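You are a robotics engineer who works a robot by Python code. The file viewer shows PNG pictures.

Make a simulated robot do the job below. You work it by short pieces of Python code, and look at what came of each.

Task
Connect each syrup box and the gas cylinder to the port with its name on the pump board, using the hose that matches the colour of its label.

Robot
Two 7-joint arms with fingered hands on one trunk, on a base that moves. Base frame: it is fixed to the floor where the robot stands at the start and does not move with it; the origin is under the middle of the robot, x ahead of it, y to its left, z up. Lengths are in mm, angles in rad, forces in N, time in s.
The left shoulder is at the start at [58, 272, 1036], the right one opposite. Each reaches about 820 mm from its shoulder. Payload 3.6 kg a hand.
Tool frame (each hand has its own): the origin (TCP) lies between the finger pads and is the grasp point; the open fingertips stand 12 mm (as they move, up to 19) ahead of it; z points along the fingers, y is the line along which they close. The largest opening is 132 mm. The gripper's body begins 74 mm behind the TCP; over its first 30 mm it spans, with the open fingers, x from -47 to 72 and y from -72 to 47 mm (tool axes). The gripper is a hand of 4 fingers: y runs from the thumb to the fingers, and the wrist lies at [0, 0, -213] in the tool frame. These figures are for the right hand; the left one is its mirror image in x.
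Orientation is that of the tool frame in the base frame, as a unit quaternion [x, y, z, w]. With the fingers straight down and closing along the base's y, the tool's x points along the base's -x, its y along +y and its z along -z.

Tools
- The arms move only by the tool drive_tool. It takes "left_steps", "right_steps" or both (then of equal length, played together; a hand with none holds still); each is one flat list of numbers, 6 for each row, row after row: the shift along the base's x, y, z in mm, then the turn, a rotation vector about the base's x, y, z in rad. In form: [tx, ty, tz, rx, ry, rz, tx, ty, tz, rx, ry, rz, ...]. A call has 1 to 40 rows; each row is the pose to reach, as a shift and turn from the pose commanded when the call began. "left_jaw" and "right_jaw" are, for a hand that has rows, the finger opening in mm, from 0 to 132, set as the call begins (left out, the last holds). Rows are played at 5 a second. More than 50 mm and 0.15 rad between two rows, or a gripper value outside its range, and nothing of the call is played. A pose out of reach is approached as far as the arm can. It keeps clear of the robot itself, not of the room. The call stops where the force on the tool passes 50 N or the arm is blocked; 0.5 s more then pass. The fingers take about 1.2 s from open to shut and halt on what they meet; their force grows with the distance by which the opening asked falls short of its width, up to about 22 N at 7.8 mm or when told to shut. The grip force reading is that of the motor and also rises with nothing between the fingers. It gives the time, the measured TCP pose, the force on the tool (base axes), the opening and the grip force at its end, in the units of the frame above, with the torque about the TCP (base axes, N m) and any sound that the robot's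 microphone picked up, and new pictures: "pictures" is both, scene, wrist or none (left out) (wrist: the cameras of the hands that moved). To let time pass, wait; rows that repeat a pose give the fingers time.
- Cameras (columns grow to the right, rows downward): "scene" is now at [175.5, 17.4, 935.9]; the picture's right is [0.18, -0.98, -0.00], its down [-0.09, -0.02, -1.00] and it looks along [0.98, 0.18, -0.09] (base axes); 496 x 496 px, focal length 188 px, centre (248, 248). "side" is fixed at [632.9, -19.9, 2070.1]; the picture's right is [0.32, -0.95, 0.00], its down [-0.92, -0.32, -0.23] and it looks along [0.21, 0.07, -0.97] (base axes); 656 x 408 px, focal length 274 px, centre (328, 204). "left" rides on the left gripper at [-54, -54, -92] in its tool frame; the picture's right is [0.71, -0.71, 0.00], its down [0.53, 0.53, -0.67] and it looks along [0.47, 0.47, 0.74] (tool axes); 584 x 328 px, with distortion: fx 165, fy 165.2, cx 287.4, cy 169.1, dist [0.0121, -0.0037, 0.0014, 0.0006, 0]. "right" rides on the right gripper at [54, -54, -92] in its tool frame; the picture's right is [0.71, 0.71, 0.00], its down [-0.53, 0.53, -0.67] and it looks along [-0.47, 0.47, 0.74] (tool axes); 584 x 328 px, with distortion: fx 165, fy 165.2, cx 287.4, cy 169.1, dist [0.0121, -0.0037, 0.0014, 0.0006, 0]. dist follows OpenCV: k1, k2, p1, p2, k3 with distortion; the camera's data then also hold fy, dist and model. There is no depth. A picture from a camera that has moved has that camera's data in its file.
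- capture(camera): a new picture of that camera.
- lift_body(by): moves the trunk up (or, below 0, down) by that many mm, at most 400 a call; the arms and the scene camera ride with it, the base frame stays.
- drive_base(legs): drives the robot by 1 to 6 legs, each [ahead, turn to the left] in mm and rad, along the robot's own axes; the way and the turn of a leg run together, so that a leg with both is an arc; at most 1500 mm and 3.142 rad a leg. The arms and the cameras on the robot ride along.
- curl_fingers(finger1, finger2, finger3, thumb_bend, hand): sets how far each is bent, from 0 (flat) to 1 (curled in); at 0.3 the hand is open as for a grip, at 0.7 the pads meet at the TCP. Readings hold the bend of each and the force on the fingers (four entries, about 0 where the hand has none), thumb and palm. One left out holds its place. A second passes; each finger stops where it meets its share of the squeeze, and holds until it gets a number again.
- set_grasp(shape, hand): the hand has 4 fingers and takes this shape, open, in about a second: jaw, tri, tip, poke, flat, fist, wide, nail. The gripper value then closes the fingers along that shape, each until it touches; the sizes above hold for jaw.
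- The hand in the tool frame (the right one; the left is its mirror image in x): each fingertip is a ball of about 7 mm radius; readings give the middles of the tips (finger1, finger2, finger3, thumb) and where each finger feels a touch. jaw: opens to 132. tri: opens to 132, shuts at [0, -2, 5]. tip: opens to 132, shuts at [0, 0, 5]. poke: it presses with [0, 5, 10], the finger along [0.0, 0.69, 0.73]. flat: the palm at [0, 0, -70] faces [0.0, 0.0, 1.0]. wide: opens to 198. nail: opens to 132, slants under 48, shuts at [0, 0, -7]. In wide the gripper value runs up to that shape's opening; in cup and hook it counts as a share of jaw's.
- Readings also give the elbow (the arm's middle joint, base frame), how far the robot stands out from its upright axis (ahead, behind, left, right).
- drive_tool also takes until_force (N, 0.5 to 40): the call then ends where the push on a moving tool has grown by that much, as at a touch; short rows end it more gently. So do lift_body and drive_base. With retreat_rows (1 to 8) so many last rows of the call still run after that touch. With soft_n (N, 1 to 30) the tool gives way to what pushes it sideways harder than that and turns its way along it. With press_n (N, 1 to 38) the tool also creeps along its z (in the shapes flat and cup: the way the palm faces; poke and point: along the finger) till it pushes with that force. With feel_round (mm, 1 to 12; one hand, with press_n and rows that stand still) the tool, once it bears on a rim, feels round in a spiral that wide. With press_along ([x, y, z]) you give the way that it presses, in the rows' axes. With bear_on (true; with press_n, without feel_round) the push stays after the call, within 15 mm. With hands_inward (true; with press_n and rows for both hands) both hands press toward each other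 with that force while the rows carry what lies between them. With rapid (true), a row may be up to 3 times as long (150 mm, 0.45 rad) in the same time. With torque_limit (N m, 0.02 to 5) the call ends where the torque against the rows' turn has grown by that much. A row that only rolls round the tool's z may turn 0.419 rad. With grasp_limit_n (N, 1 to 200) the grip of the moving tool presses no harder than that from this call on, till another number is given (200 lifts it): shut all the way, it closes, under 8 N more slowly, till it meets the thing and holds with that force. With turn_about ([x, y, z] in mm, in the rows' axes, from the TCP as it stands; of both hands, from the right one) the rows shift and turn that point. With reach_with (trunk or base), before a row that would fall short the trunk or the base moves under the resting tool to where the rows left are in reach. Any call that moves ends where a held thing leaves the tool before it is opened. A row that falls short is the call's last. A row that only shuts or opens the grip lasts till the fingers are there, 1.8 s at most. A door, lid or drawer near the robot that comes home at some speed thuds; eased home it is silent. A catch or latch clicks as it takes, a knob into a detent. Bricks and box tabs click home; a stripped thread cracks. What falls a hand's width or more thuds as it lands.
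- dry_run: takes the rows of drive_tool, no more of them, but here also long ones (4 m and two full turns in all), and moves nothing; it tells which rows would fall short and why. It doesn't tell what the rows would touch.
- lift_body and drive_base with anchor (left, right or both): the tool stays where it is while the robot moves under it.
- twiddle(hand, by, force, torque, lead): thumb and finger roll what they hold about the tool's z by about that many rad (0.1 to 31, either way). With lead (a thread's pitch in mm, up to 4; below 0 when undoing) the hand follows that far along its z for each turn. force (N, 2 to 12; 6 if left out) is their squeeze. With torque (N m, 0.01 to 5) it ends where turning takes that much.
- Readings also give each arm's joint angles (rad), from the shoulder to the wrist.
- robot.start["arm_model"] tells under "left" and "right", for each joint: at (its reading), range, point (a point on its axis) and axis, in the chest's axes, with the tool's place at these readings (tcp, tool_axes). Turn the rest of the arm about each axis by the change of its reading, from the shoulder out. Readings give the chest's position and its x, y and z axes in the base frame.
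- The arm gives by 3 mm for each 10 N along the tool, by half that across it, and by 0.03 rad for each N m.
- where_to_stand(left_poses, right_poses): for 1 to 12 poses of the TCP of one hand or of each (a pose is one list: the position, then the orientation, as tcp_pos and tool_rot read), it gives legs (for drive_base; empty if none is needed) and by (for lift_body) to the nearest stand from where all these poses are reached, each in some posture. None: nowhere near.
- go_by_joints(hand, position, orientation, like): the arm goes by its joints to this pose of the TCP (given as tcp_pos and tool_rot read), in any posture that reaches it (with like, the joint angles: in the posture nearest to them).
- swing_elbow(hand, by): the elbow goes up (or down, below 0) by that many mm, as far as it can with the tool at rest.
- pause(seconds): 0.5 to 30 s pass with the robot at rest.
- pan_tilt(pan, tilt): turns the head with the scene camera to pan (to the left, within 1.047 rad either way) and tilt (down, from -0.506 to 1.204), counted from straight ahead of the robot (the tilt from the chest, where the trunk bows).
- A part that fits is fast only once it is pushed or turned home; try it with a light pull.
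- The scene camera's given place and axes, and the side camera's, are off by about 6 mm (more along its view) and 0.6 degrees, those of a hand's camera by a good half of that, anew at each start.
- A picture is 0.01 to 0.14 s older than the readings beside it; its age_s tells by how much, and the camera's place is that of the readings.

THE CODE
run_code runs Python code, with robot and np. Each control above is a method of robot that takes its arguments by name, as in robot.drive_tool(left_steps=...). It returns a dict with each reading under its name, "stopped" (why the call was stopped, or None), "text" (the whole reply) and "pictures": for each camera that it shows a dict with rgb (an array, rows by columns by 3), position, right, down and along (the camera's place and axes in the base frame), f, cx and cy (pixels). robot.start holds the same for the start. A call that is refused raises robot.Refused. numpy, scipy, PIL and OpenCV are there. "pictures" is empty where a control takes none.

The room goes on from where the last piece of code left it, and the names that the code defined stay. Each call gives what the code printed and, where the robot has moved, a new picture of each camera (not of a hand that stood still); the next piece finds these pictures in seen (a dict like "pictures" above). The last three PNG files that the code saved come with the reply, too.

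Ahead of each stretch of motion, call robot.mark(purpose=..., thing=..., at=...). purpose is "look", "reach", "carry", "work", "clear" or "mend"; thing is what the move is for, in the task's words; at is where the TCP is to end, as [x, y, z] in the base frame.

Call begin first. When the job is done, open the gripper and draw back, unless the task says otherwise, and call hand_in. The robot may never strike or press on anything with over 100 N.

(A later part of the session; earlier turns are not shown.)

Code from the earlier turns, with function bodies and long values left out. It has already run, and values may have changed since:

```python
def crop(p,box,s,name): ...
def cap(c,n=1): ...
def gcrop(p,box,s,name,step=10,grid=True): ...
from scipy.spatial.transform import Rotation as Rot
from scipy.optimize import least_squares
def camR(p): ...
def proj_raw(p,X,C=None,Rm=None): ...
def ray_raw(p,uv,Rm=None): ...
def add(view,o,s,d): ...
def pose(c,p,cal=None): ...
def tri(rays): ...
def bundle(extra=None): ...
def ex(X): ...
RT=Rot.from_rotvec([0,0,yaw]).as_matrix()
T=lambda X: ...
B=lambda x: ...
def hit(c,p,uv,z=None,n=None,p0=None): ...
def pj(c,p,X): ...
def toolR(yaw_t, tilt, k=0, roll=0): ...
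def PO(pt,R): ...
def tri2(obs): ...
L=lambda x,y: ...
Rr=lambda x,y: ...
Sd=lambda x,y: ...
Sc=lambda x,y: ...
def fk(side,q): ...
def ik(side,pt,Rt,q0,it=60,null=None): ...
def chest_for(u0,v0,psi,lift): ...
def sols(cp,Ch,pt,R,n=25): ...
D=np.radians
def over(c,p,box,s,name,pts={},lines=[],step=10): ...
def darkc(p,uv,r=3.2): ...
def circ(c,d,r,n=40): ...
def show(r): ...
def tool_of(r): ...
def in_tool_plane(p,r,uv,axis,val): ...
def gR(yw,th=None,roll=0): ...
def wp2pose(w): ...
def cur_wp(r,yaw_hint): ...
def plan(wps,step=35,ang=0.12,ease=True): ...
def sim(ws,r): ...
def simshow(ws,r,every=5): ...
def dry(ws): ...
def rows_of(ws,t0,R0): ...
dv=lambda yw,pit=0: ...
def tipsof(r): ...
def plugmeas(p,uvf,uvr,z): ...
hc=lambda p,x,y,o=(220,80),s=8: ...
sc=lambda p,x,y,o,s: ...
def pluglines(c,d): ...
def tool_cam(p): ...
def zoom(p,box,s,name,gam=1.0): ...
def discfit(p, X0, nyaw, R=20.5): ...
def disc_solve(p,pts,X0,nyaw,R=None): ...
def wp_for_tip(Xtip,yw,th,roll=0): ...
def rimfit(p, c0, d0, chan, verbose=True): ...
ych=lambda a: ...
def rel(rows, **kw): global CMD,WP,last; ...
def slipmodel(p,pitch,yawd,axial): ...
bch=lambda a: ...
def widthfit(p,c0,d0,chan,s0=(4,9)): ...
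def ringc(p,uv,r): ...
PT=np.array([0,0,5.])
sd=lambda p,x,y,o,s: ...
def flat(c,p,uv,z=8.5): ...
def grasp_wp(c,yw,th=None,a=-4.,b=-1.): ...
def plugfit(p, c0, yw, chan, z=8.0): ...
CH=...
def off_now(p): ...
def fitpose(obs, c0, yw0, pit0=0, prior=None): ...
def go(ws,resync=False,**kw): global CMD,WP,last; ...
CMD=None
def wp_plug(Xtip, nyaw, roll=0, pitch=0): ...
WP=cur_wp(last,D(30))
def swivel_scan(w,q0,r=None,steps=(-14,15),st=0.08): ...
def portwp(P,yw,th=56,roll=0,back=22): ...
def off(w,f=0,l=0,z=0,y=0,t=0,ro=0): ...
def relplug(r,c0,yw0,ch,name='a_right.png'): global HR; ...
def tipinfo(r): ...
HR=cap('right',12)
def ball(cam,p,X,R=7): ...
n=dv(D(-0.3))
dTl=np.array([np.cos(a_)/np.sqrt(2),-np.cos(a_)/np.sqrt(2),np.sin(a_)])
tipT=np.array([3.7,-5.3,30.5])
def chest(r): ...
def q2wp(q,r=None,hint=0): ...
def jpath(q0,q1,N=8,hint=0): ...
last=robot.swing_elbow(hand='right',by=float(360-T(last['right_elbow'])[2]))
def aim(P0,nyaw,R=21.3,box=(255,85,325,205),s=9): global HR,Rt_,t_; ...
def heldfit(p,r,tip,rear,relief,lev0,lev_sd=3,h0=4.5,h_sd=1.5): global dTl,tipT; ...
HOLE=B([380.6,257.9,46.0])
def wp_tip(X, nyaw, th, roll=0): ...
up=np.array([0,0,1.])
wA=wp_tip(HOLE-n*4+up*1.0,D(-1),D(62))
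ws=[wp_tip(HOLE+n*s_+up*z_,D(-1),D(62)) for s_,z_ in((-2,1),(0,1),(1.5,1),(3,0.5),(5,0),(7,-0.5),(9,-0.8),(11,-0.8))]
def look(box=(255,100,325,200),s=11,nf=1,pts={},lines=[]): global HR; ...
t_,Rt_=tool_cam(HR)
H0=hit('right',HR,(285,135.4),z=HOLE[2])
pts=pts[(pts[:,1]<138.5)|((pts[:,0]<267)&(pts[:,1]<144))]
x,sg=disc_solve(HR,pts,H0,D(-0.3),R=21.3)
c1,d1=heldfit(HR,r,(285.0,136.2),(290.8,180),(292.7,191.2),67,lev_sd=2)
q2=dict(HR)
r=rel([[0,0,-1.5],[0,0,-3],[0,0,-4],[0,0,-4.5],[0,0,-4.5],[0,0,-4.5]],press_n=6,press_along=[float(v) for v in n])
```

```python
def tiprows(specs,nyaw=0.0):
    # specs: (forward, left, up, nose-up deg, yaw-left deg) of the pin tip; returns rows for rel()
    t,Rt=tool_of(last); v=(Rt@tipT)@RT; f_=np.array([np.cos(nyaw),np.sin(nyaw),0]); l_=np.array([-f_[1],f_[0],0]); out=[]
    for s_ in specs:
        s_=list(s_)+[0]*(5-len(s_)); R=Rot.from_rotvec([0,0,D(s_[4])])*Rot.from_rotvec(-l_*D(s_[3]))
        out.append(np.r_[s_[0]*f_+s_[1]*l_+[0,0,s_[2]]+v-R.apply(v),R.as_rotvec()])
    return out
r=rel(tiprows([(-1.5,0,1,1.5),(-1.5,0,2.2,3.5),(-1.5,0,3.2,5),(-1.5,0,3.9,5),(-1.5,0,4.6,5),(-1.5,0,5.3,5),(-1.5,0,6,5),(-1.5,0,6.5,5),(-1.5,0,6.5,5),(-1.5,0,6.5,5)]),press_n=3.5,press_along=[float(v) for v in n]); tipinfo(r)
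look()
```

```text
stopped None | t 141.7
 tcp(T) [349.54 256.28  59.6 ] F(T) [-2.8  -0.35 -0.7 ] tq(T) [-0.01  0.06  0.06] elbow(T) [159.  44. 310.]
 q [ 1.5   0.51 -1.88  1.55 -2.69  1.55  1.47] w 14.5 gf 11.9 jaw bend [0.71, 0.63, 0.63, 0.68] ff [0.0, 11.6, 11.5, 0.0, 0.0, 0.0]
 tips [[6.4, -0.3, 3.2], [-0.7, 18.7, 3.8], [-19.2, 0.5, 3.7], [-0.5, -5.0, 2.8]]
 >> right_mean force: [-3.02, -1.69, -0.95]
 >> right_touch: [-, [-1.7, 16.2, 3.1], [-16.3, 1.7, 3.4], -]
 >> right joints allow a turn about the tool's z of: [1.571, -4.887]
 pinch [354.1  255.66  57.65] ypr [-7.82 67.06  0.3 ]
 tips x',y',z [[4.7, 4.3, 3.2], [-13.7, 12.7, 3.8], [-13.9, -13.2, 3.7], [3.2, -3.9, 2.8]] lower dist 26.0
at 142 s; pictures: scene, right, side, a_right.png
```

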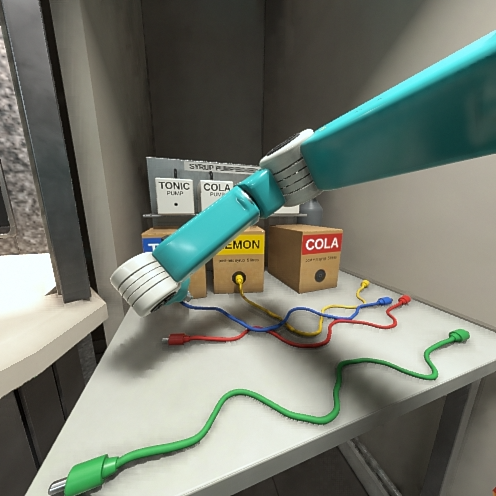

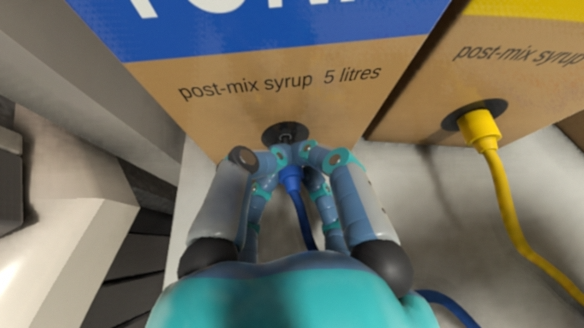

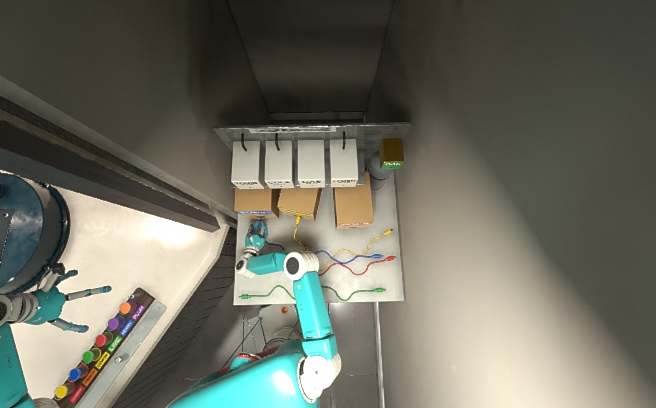

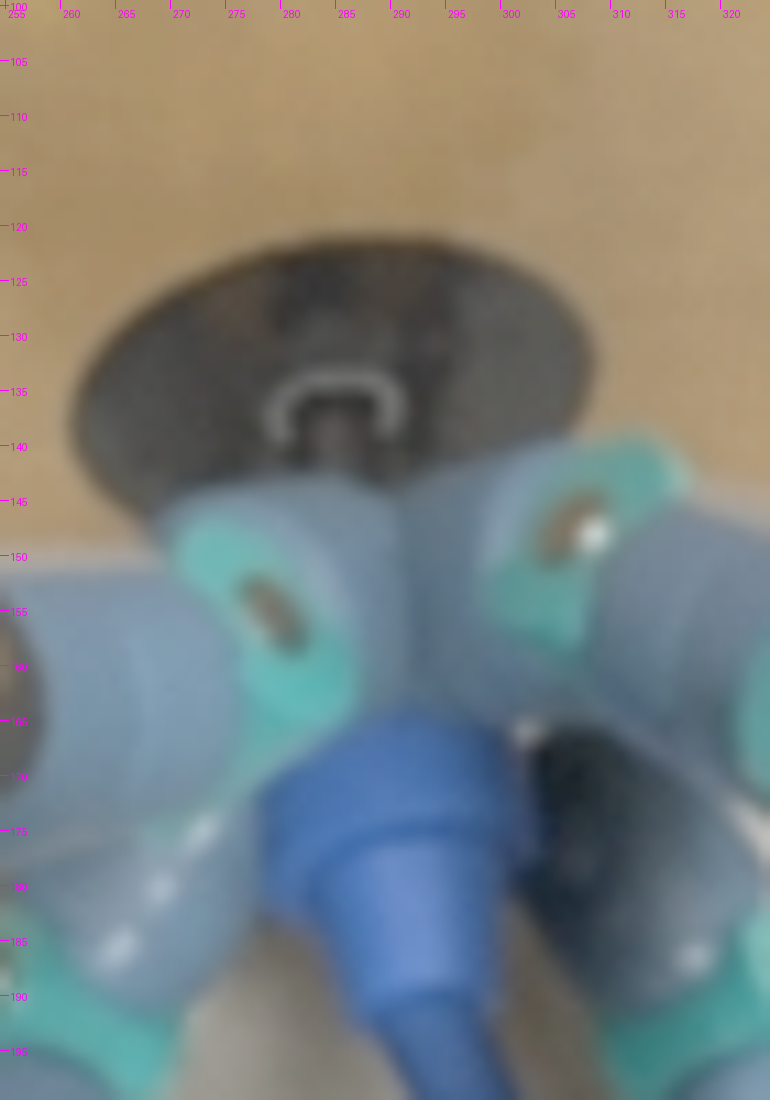

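```python
HR=cap('right',3)
t_,Rt_=tool_cam(HR)
H0=hit('right',HR,(285,137.2),z=HOLE[2]); print(T(H0))
pts=discfit(HR,H0,0,21); pts=pts[(pts[:,1]<138.5)|((pts[:,0]<267)&(pts[:,1]<145))]
x,sg=disc_solve(HR,pts,H0,D(-0.3),R=21.3); print(T(x[:3]),sg,len(pts),pj('right',HR,x[:3]))
c1,d1=heldfit(HR,r,(284.8,138.2),(290.8,180),(292.7,191.0),73,lev_sd=3)
q2=dict(HR); q2['rgb']=np.clip(255*(HR['rgb']/160.)**0.6,0,255).astype(np.uint8)
over('right',q2,(255,115,325,200),13,'a_right.png',{'h':x[:3]},pluglines(c1,d1)+[circ(x[:3],n,21.3),circ(x[:3],n,5.25)])
gcrop(q2,(270,125,300,150),32,'a_right2.png',5)
print(WP,T(t_+Rt_@PT))
```

```text
[380.85 256.24  46.  ]
[380.84 255.85  44.95] 0.28311202360229987 29 [[285.46 137.86]]
 centre [352.43 256.96  48.55] yaw -0.8 pitch -4.9 sd [0.67 0.24 1.41 0.58 1.29] res [-0.   0.2  0.1 -1.2 -0.1  1.1 -0.1 -0.4]
 tipT [-3.58 -3.93 32.48] level 71.89749282270719 pinch a -4.807590316826599 tip(T) [379.57 256.59  46.23]
[354.1  255.66  57.65  -0.14   1.17   0.01] [353.7  254.72  56.73]
at 142 s; pictures: a_right.png, a_right2.png
```

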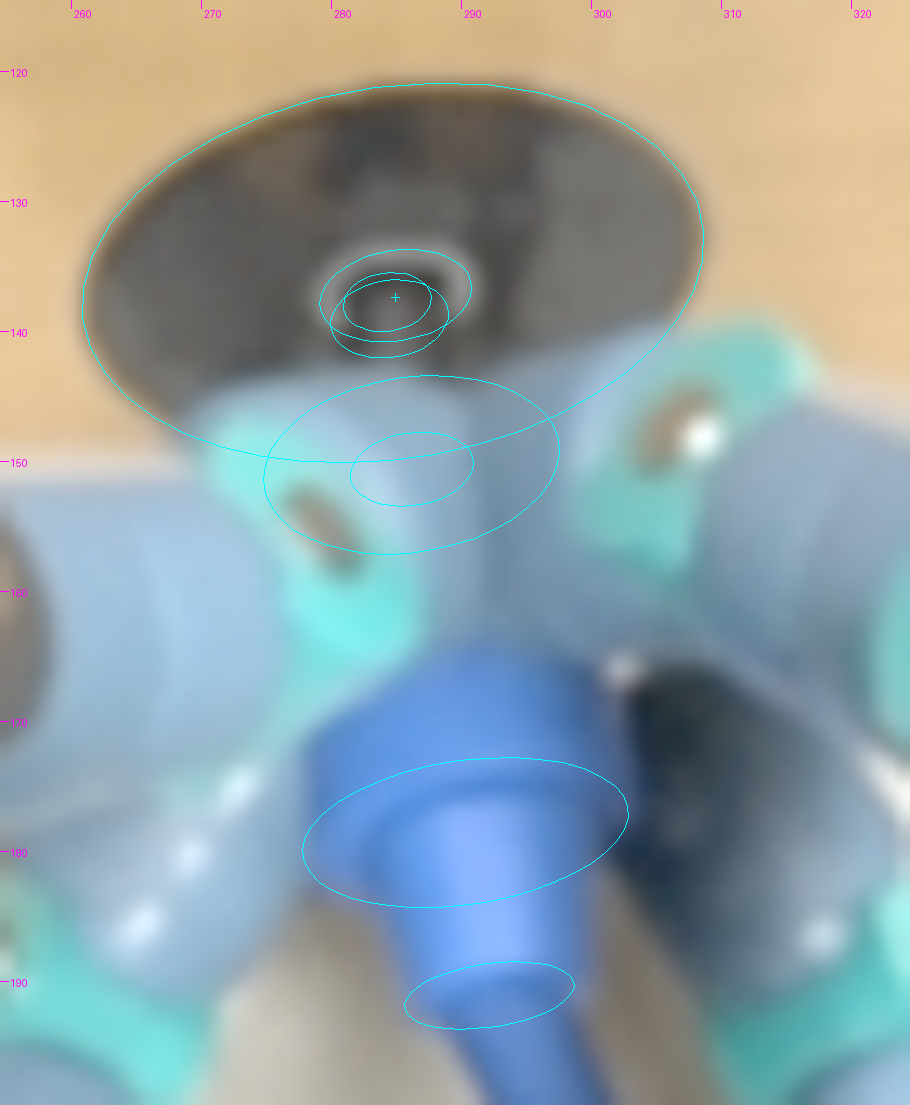

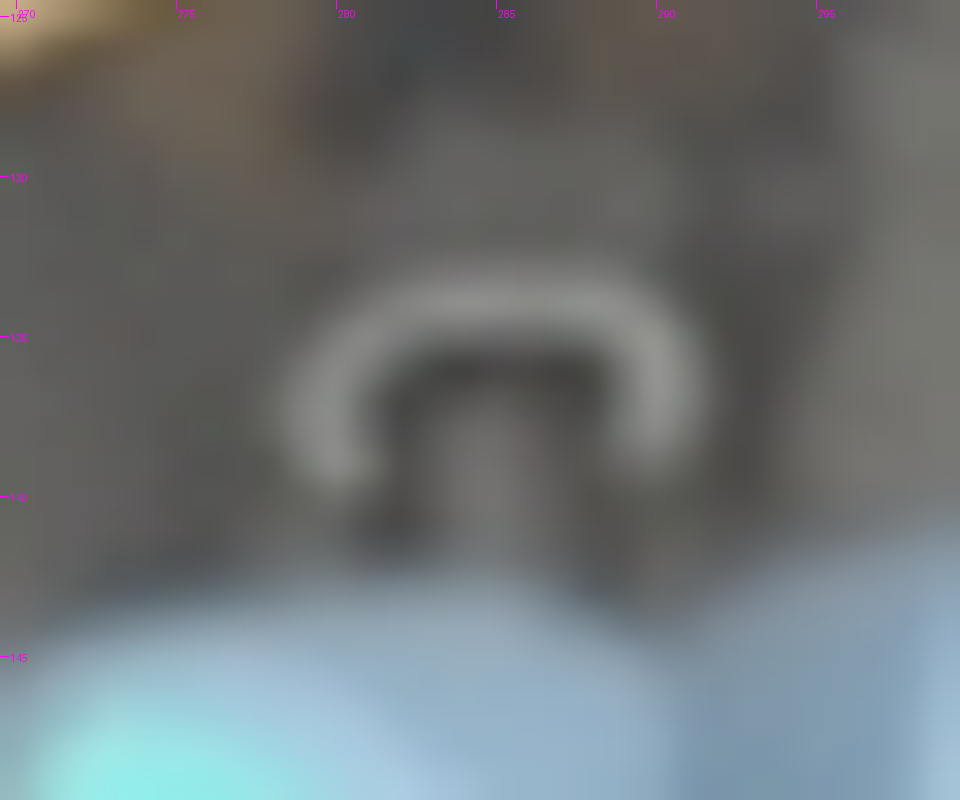

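```python
r=rel(tiprows([(-2.5,0,0,0),(-3,0,1.3,2),(-3,-0.2,1.3,3)]))
look(box=(270,125,300,150),s=30)
```

```text
stopped None | t 142.8
 tcp(T) [347.63 256.88  60.  ] F(T) [-0.03 -0.09 -0.4 ] tq(T) [0.02 0.02 0.04] elbow(T) [160.  63. 318.]
 q [ 1.55  0.47 -1.98  1.55 -2.67  1.56  1.56] w 14.5 gf 8.3 jaw bend [0.71, 0.63, 0.63, 0.68] ff [0.0, 8.1, 8.2, 0.0, 0.1, 0.1]
 tips [[6.4, -0.3, 3.2], [-0.6, 19.8, 4.6], [-19.7, -0.6, 3.7], [0.0, -6.3, 2.8]]
 >> right_touch: [-, [-2.1, 15.4, 3.7], [-16.7, 2.4, 4.0], -]
 >> right joints allow a turn about the tool's z of: [1.571, -4.887]
 pinch [352.28 256.28  58.28] ypr [-7.64 69.85  0.7 ]
at 144 s; pictures: scene, right, side, a_right.png
```

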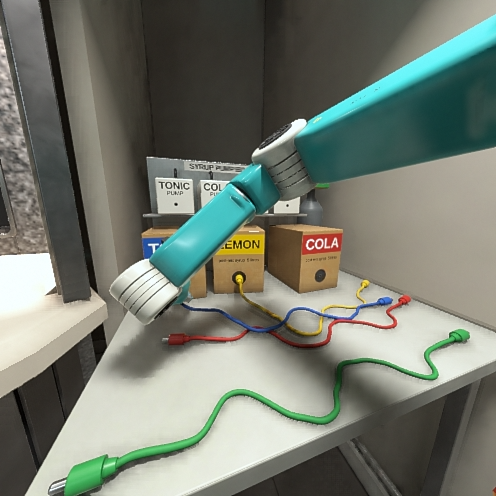

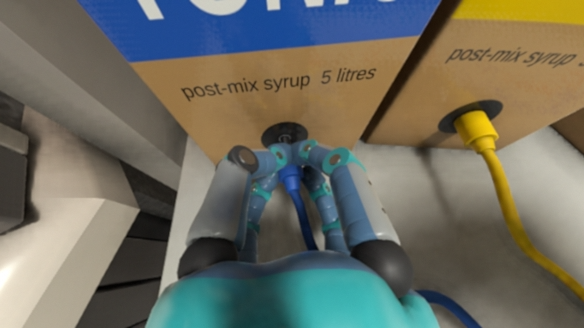

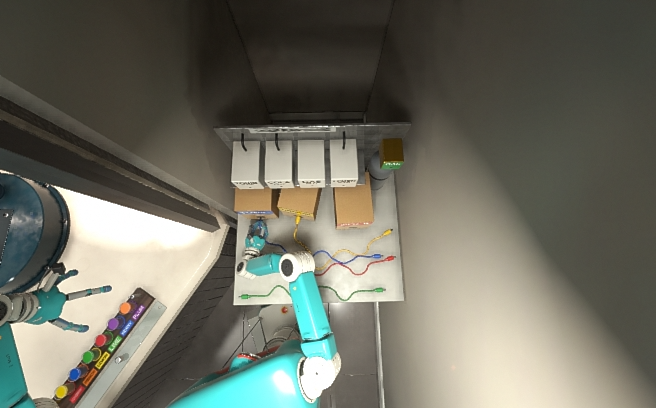

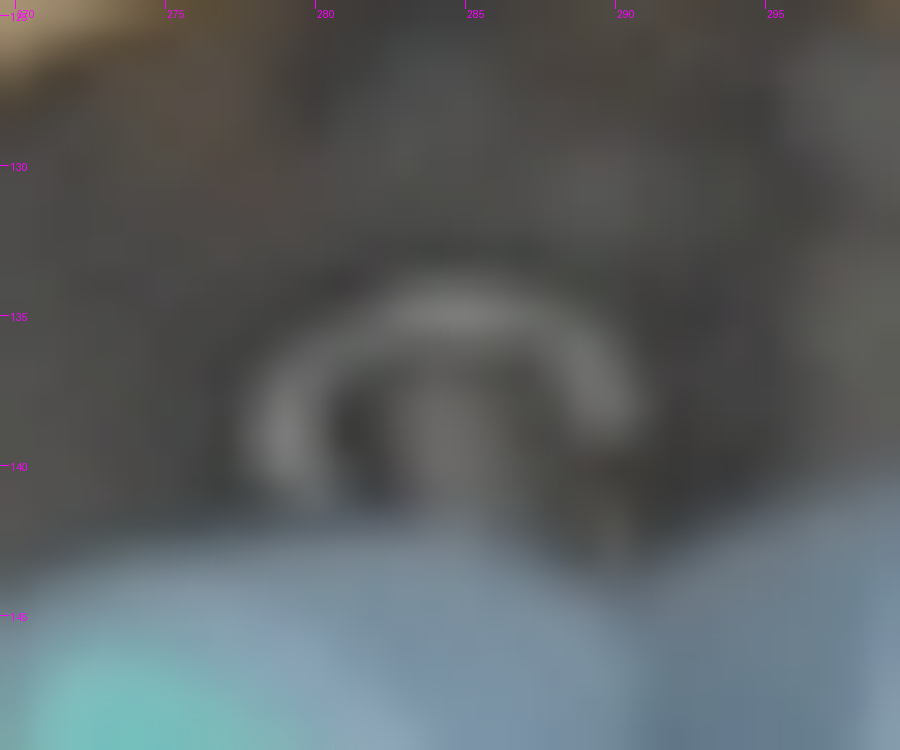

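```python
r=rel(tiprows([(1,0,-0.4),(2.5,0,-0.5),(4.5,0,-0.7),(7,0,-1),(10,0,-1.2),(13,0,-1.2),(16,0,-1.2)]),until_force=6); tipinfo(r)
look()
```

```text
stopped stopped in row 7 (right hand): the force on the tool changed by as much as was asked; the commanded pose now lies on the row's line, as far along as the tool got | t 149.0
 tcp(T) [355.23 256.08  57.3 ] F(T) [1.11 0.97 0.9 ] tq(T) [ 0.03 -0.07  0.03] elbow(T) [158.  64. 319.]
 q [ 1.54  0.47 -1.98  1.52 -2.68  1.54  1.55] w 14.3 gf 11.9 jaw bend [0.71, 0.63, 0.63, 0.68] ff [0.0, 12.0, 12.0, 0.0, 0.1, 0.0]
 tips [[6.4, -0.3, 3.2], [-0.6, 18.9, 4.0], [-18.4, 0.0, 3.7], [0.0, -6.3, 2.8]]
 >> right_touch: [-, [-1.9, 15.3, 2.9], [-16.6, 1.8, 3.6], -]
 >> right joints allow a turn about the tool's z of: [1.571, -4.887]
 >> stopped in row 7 (right hand): the force on the tool changed by as much as was asked; the commanded pose now lies on the row's line, as far along as the tool got
 pinch [359.88 255.47  55.59] ypr [-7.79 69.97  0.73]
 tips x',y',z [[4.7, 4.3, 3.2], [-13.8, 12.9, 4.0], [-13.0, -13.0, 3.7], [4.5, -4.5, 2.8]] lower dist 26.0
at 149 s; pictures: scene, right, side, a_right.png
```

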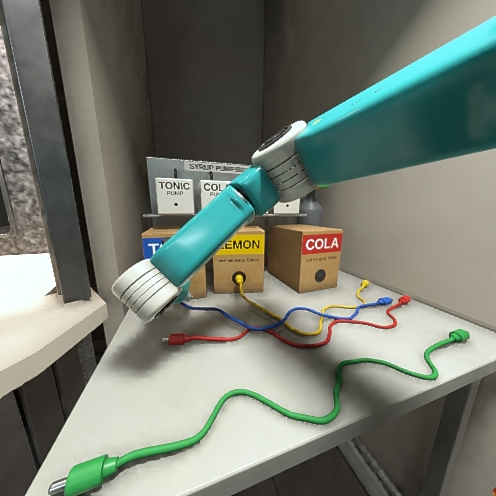

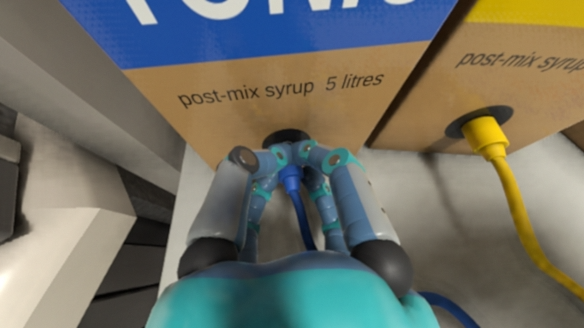

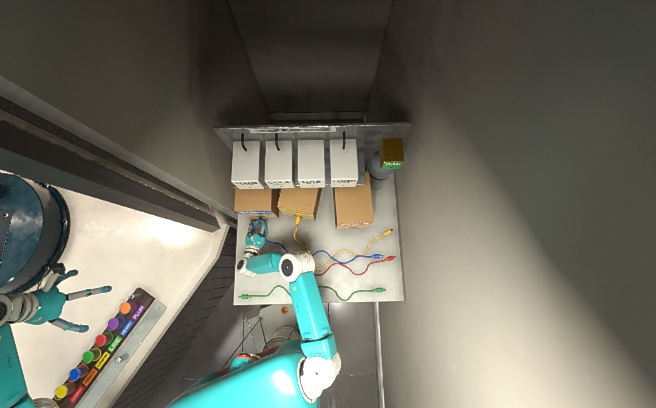

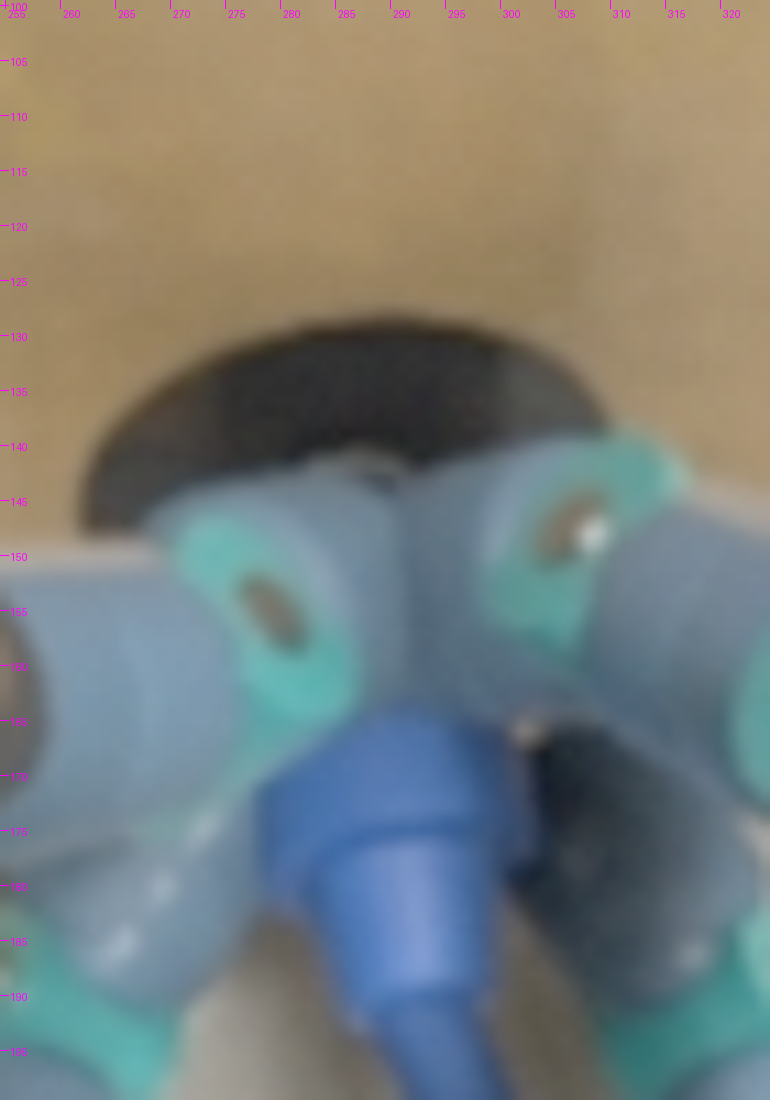

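```python
r=rel([[0,0,0]]*2+[[0,0,-0.5]]*6,press_n=14,press_along=[float(v) for v in n],grasp_limit_n=22); tipinfo(r)
look()
```

```text
stopped None | t 151.1
 tcp(T) [359.58 255.74  57.3 ] F(T) [-13.39  -0.99   3.4 ] tq(T) [-0.02  0.05  0.05] elbow(T) [158.  64. 319.]
 q [ 1.54  0.47 -1.97  1.5  -2.68  1.51  1.54] w 14.9 gf 21.9 jaw bend [0.71, 0.64, 0.64, 0.68] ff [0.1, 20.7, 20.8, 0.0, 0.0, 0.1]
 tips [[5.6, 0.0, 3.0], [-0.2, 18.7, 3.1], [-18.4, 0.0, 3.7], [-0.2, -5.2, 2.2]]
 >> right_mean force: [-11.75, -6.09, 4.07]
 >> right_touch: [-, [-1.7, 15.8, 3.4], [-15.8, 2.3, 3.7], -]
 >> right joints allow a turn about the tool's z of: [1.571, -4.887]
 pinch [364.23 255.14  55.56] ypr [-7.52 69.65  0.43]
 tips x',y',z [[4.0, 4.0, 3.0], [-13.4, 13.1, 3.1], [-13.0, -13.0, 3.7], [3.5, -3.8, 2.2]] lower dist 26.1
at 151 s; pictures: scene, side, a_right.png
```

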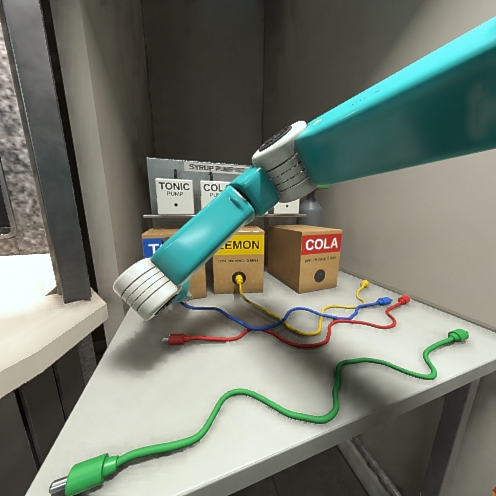

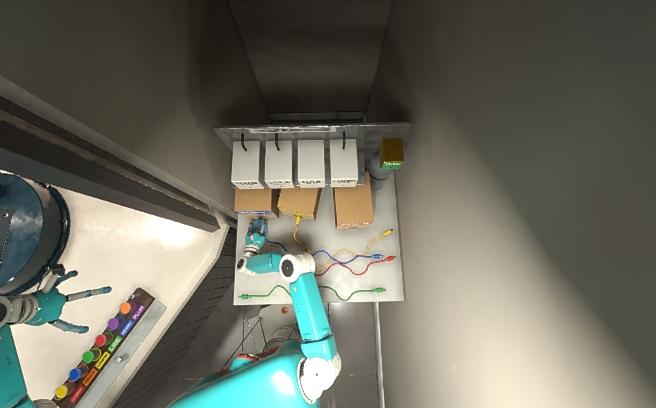

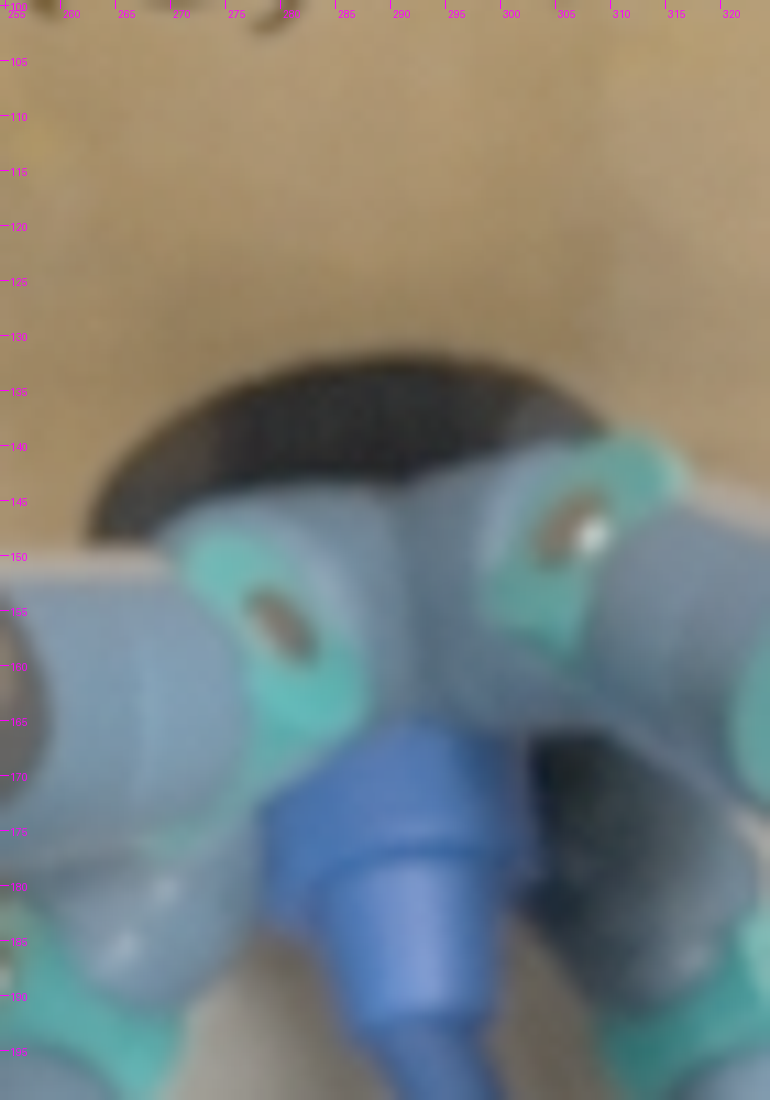

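```python
r=rel([[0,-0.3,1],[0,-0.5,2],[0,-0.5,2.5]]+[[0,-0.5,2.5]]*4,press_n=16,press_along=[float(v) for v in n]); tipinfo(r)
look()
```

```text
stopped None | t 153.0
 tcp(T) [364.31 256.97  58.3 ] F(T) [-14.66  -1.27   0.  ] tq(T) [-0.02  0.12  0.02] elbow(T) [162.  58. 321.]
 q [ 1.54  0.47 -1.97  1.49 -2.67  1.5   1.52] w 14.9 gf 22.1 jaw bend [0.72, 0.64, 0.64, 0.68] ff [0.1, 21.5, 20.7, 0.0, 0.0, 0.0]
 tips [[5.6, 0.0, 3.0], [-0.2, 18.7, 3.1], [-18.4, 0.0, 3.7], [-0.5, -3.7, 1.4]]
 >> right_mean force: [-12.22, -6.22, 1.17]
 >> right_touch: [-, [-2.0, 16.5, 3.1], [-15.8, 1.7, 4.2], -]
 >> right joints allow a turn about the tool's z of: [1.571, -4.887]
 >> heard: snap
 pinch [368.95 256.38  56.54] ypr [-7.41 69.36  0.49]
 tips x',y',z [[4.0, 4.0, 3.0], [-13.4, 13.1, 3.1], [-13.0, -13.0, 3.7], [2.3, -3.0, 1.4]] lower dist 26.1
at 153 s; pictures: scene, right, side, a_right.png
```

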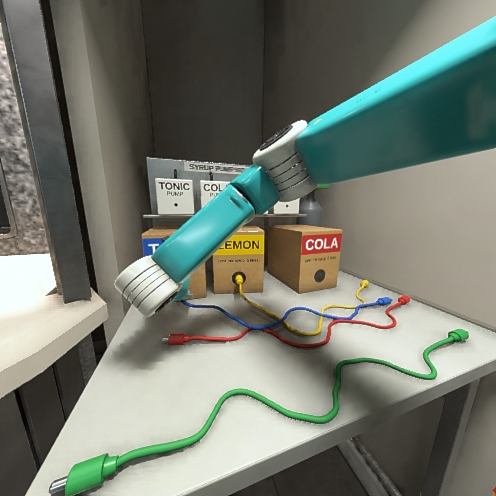

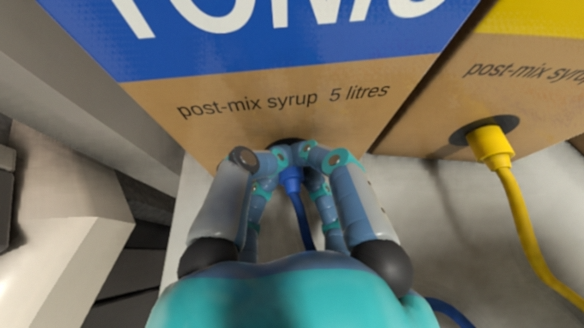

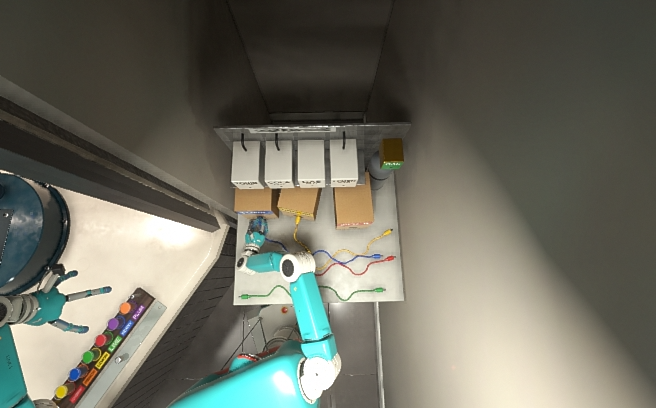

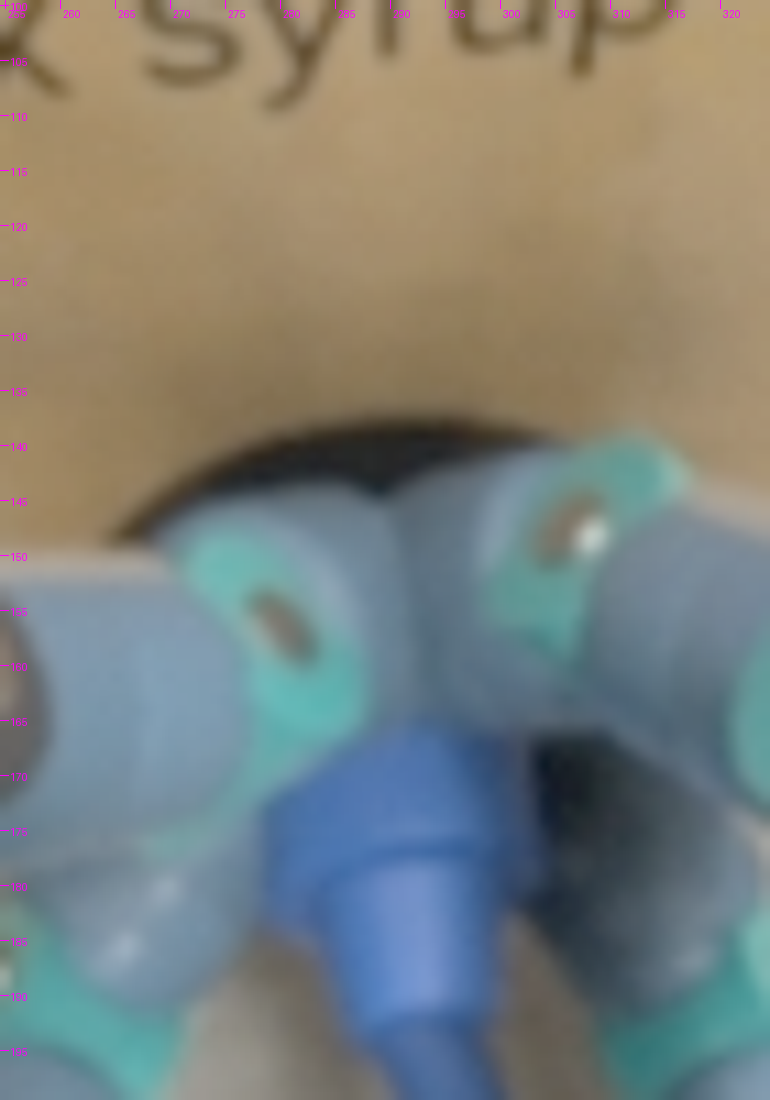

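```python
r=rel([[-4,0,-0.8],[-8,0,-1.6],[-11,0,-2.2],[-11,0,-2.2]]); tipinfo(r)
SD=cap('side',2); SC=cap('scene',2)
gcrop(SD,(225,195,405,305),7,'a_side.png',10)
gcrop(SC,(140,255,480,380),4,'a_scene.png',20)
```

```text
stopped None | t 154.3
 tcp(T) [363.04 256.16  58.1 ] F(T) [0.95 1.99 2.3 ] tq(T) [ 0.03 -0.06  0.08] elbow(T) [158.  58. 320.]
 q [ 1.54  0.47 -1.97  1.5  -2.69  1.52  1.54] w 14.8 gf 22.5 jaw bend [0.72, 0.64, 0.64, 0.68] ff [0.0, 21.1, 22.2, 0.0, 0.1, 0.0]
 tips [[5.6, 0.0, 3.0], [-0.2, 18.7, 3.1], [-18.4, 0.0, 3.7], [0.5, -5.6, 2.1]]
 >> right_touch: [-, [-2.1, 15.6, 3.3], [-15.6, 1.3, 4.6], -]
 >> right joints allow a turn about the tool's z of: [1.571, -4.887]
 pinch [367.71 255.59  56.4 ] ypr [-7.35 70.11  0.98]
 tips x',y',z [[4.0, 4.0, 3.0], [-13.4, 13.1, 3.1], [-13.0, -13.0, 3.7], [4.3, -3.6, 2.1]] lower dist 26.1
at 154 s; pictures: scene, side, a_side.png, a_scene.png
```

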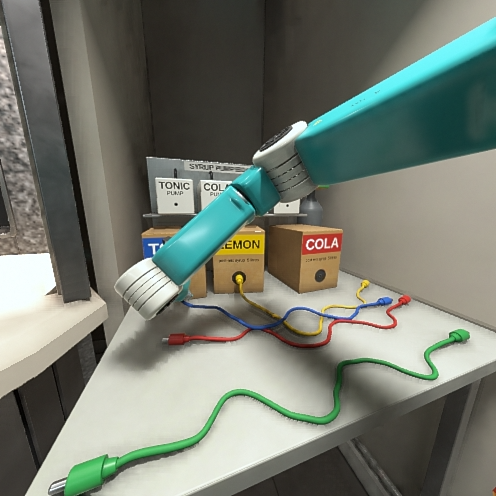

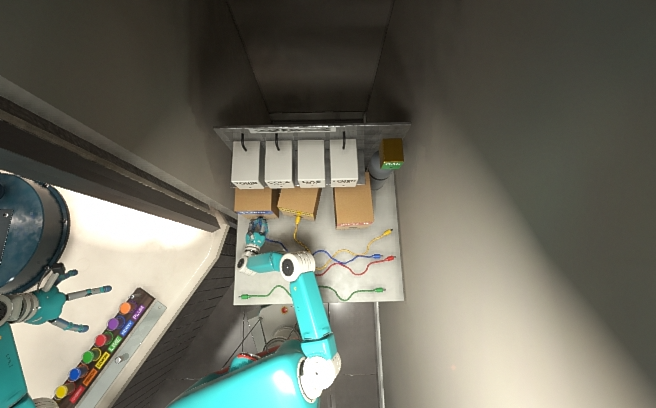

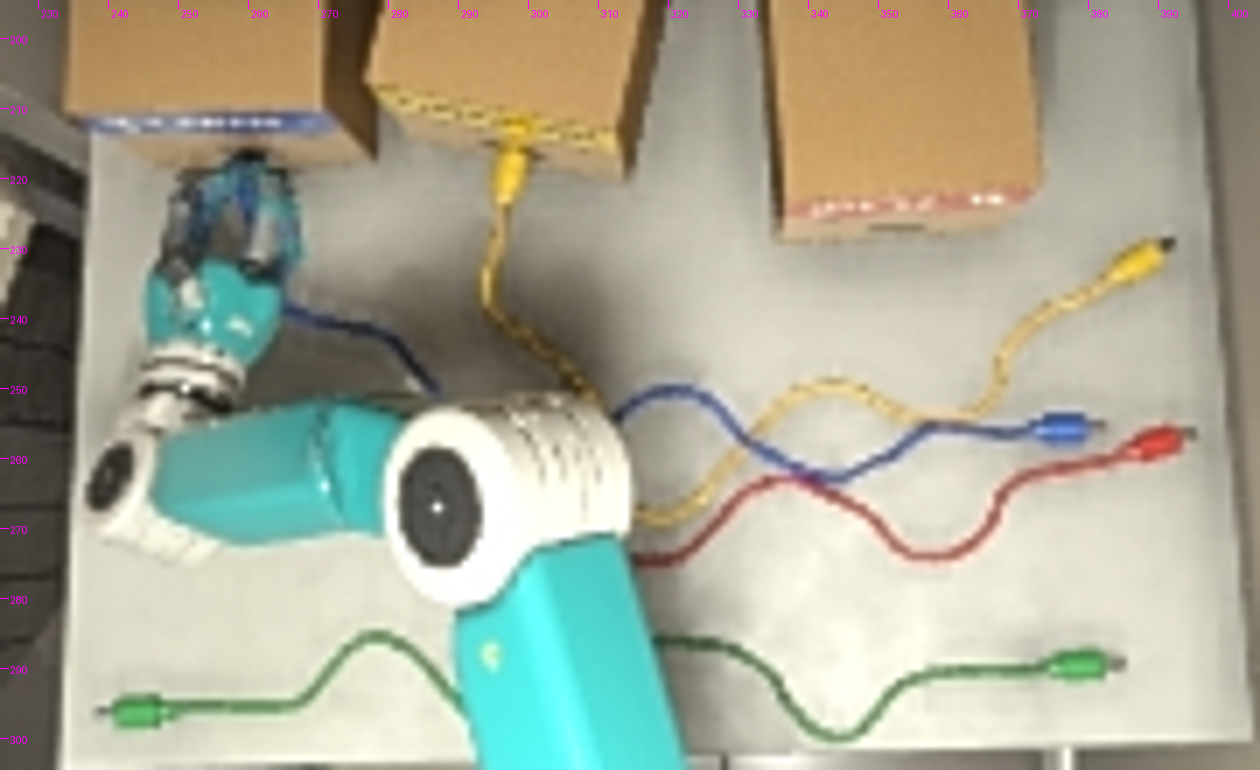

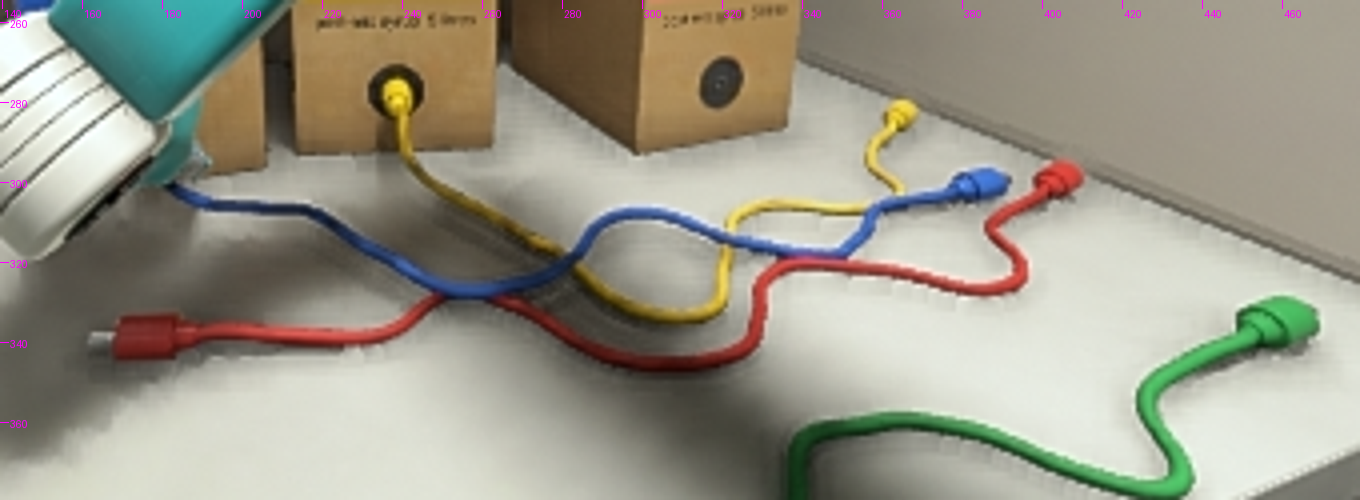

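```python
r=rel([[-3,0,0],[-6,0,0],[-6,0,0]])
so=(225,195)
cB,dB=fitpose([(*sd(SD,1062,428,so,7),0,0.5),(*sd(SD,1104,426,so,7),27.25,0.7),(*sd(SD,1024,430,so,7),-23.25,0.7),(*sc(SC,985,184,(140,255),4),0,0.7)],[205,-278,8],D(-88),0,prior=lambda x:[(x[2]-8)/0.2,x[4]/0.02])
for nm,pts in dict(red=[(1120,457),(1060,469),(1015,482),(995,515),(965,550)],yel=[(1000,370),(990,405),(950,420),(900,408)],blue=[(1000,433),(940,427),(890,458)]).items():
    print(nm,[flat(*sd(SD,x,y,so,7),z=2)[:2].round().tolist() for x,y in pts])
print(flat(*sd(SD,1062,428,so,7)),flat(*sc(SC,985,184,(140,255),4)))
```

```text
stopped None | t 155.4
 tcp(T) [361.98 255.6   57.4 ] F(T) [9.7  2.26 0.7 ] tq(T) [ 0.01 -0.13  0.1 ] elbow(T) [159.  58. 320.]
 q [ 1.54  0.47 -1.97  1.51 -2.69  1.53  1.55] w 14.3 gf 21.6 jaw bend [0.72, 0.64, 0.63, 0.68] ff [0.0, 21.3, 22.7, 0.1, 0.1, 0.1]
 tips [[5.6, 0.0, 3.0], [0.5, 18.6, 4.7], [-18.4, 0.0, 3.7], [0.5, -5.6, 2.1]]
 >> right_touch: [-, [-2.5, 16.3, 3.2], [-16.0, 1.8, 3.8], -]
 >> right joints allow a turn about the tool's z of: [1.571, -4.887]
 pinch [366.66 255.02  55.73] ypr [-7.4  70.45  1.01]
 centre [ 195.16 -268.87    8.01] yaw -88.4 pitch 0.0 sd [1.22 1.42 0.2  4.96 1.14] res [ 0.4  0.5  0.3  0.3  0.8  0.3 -1.2  0.7  0.1  0. ]
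red [[177.0, -306.0], [170.0, -266.0], [163.0, -236.0], [142.0, -222.0], [121.0, -202.0]]
yel [[235.0, -231.0], [212.0, -223.0], [203.0, -196.0], [212.0, -164.0]]
blue [[194.0, -228.0], [199.0, -190.0], [180.0, -156.0]]
[ 196.25 -267.86    8.5 ] [ 195.87 -272.75    8.5 ]
at 155 s; pictures: scene, side
```

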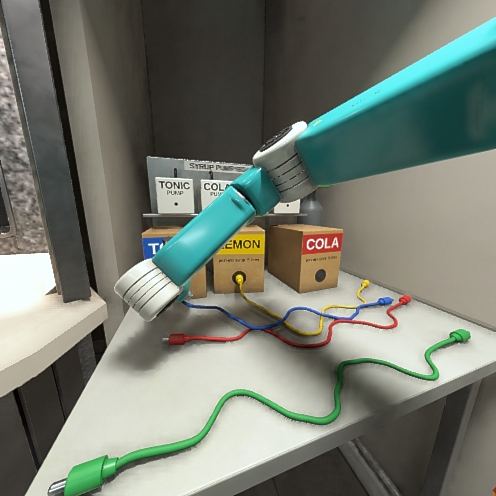

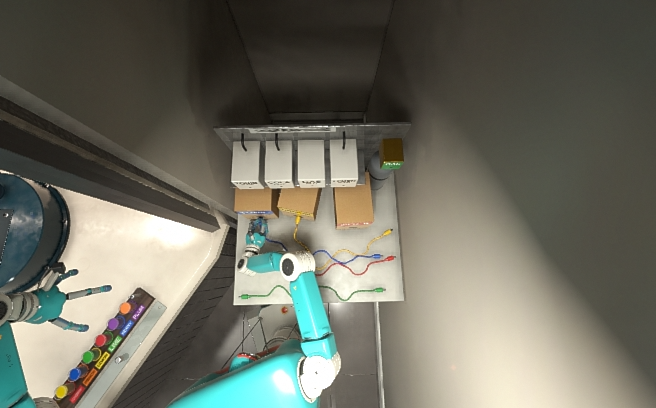

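```python
w0=WP.copy(); w0[0]-=5; w0[2]-=1.5
g=grasp_wp([195.5,-269.5,8],D(-88),D(48),a=-8,b=-3.5)
hov=off(g,-9,0,30)
wa=off(w0,-12,0,1); wb=np.array([322,250,80,D(-10),D(62),0]); wc=np.array([262,150,135,D(-32),D(52),0]); wd=np.array([205,-120,115,D(-75),D(48),0])
ws=plan([wa,wb,wc,wd,hov],step=45,ang=0.13)
o_=simshow(ws,last,2)
```

```text
0 [342. 256.  63.] [ 1.56  0.49 -1.95  1.6  -2.64  1.58  1.55] err0.000 elbow [160.  58. 326.] wrist [142. 283. 145.]
2 [298. 226. 105.] [ 1.64  0.62 -1.8   1.81 -2.37  1.7   1.53] err0.000 elbow [166.  29. 367.] wrist [122. 277. 224.]
4 [267. 164. 134.] [ 1.65  0.76 -1.71  1.97 -2.16  1.85  1.65] err0.000 elbow [168. -11. 385.] wrist [116. 248. 266.]
6 [243.  90. 134.] [ 1.6   0.9  -1.68  2.08 -2.04  1.95  1.82] err0.000 elbow [166. -59. 384.] wrist [121. 205. 273.]
8 [224.   9. 129.] [ 1.54  1.1  -1.68  2.17 -1.96  1.97  1.95] err0.000 elbow [ 152. -120.  384.] wrist [135. 146. 272.]
10 [210. -75. 121.] [ 1.48  1.32 -1.7   2.22 -1.95  1.93  2.  ] err0.000 elbow [ 122. -184.  388.] wrist [153.  77. 266.]
12 [ 201. -158.  105.] [ 1.41  1.52 -1.75  2.19 -2.    1.84  1.96] err0.000 elbow [  82. -235.  393.] wrist [171.   1. 251.]
14 [ 196. -232.   65.] [ 1.29  1.62 -1.82  2.08 -2.09  1.68  1.93] err0.000 elbow [  56. -261.  387.] wrist [184. -71. 211.]
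16 [ 195. -262.   45.] [ 1.24  1.64 -1.84  2.01 -2.11  1.59  1.92] err0.000 elbow [  50. -266.  383.] wrist [ 190. -101.  191.]
at 155 s; pictures: none, as the robot has not moved
```

```python
wc=np.array([265,150,125,D(-20),D(52),0]); wd=np.array([208,-120,105,D(-64),D(48),0])
ws=plan([wa,wb,wc,wd,hov],step=45,ang=0.13)
o_=sim(ws,last); print(max(x[1] for x in o_),max(x[0][5] for x in o_),min(x[0][4] for x in o_))
robot.mark(purpose='clear',thing='blue hose plug in the TONIC box',at=[float(x) for x in wp2pose(wa)[0]])
r=rel([[0,0,0],[-2,0,0],[-9,0,0.5]],right_jaw=40,grasp_limit_n=12)
robot.mark(purpose='reach',thing='other plug of the blue hose',at=[float(x) for x in wp2pose(g)[0]])
ws=plan([WP,wb,wc,wd,hov],step=45,ang=0.13)
r=go(ws)
HR=cap('right',2)
c,yw=plugfit(HR,[195.5,-269.5],D(-88),CH['b'])
over('right',HR,(200,80,390,260),6,'a_right.png',{},pluglines(B(c),dv(yw)))
print(off_now(HR))
```

```text
0.0001122970217649469 1.8444752537637732 -2.6385638413287613
stopped None | t 158.2
 tcp(T) [348.23 255.91  57.4 ] F(T) [ 0.42 -0.58 -0.3 ] tq(T) [ 0.02 -0.01  0.01] elbow(T) [155.  65. 329.]
 q [ 1.59  0.46 -2.03  1.56 -2.64  1.55  1.61] w 41.1 gf 0.2 jaw bend [0.58, 0.58, 0.58, 0.57] ff [0.0, 0.0, 0.0, 0.0, 0.0, 0.1]
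 tips [[26.4, -0.6, 5.1], [0.5, 26.8, 4.2], [-28.0, 0.3, 4.9], [-0.4, -26.5, 5.0]]
 >> right joints allow a turn about the tool's z of: [1.571, -4.887]
 pinch [352.9  255.33  55.72] ypr [-7.46 70.4   0.93]
stopped None | t 162.0
 tcp(T) [ 192.82 -257.42   50.5 ] F(T) [ 0.56 -0.21  0.8 ] tq(T) [-0.02  0.02 -0.01] elbow(T) [  54. -260.  396.]
 q [ 1.39  1.63 -2.03  2.02 -2.09  1.55  1.94] w 41.1 gf 0.1 jaw bend [0.58, 0.58, 0.58, 0.57] ff [0.0, 0.1, 0.0, 0.0, 0.0, 0.0]
 tips [[26.4, -0.6, 5.1], [-0.5, 25.8, 5.4], [-28.0, 0.3, 4.9], [-0.4, -26.5, 5.0]]
 >> right joints allow a turn about the tool's z of: [1.047, -4.887]
 pinch [ 192.96 -261.13   47.15] ypr deg [-87.97  48.     0.07]
 plug [ 198.26 -267.54    8.  ] yaw -89.4 widths [19.8 19.4 18.9 19.4 19.5]
[ 1.38  1.02 -3.32]
at 162 s; pictures: scene, right, side, a_right.png
```

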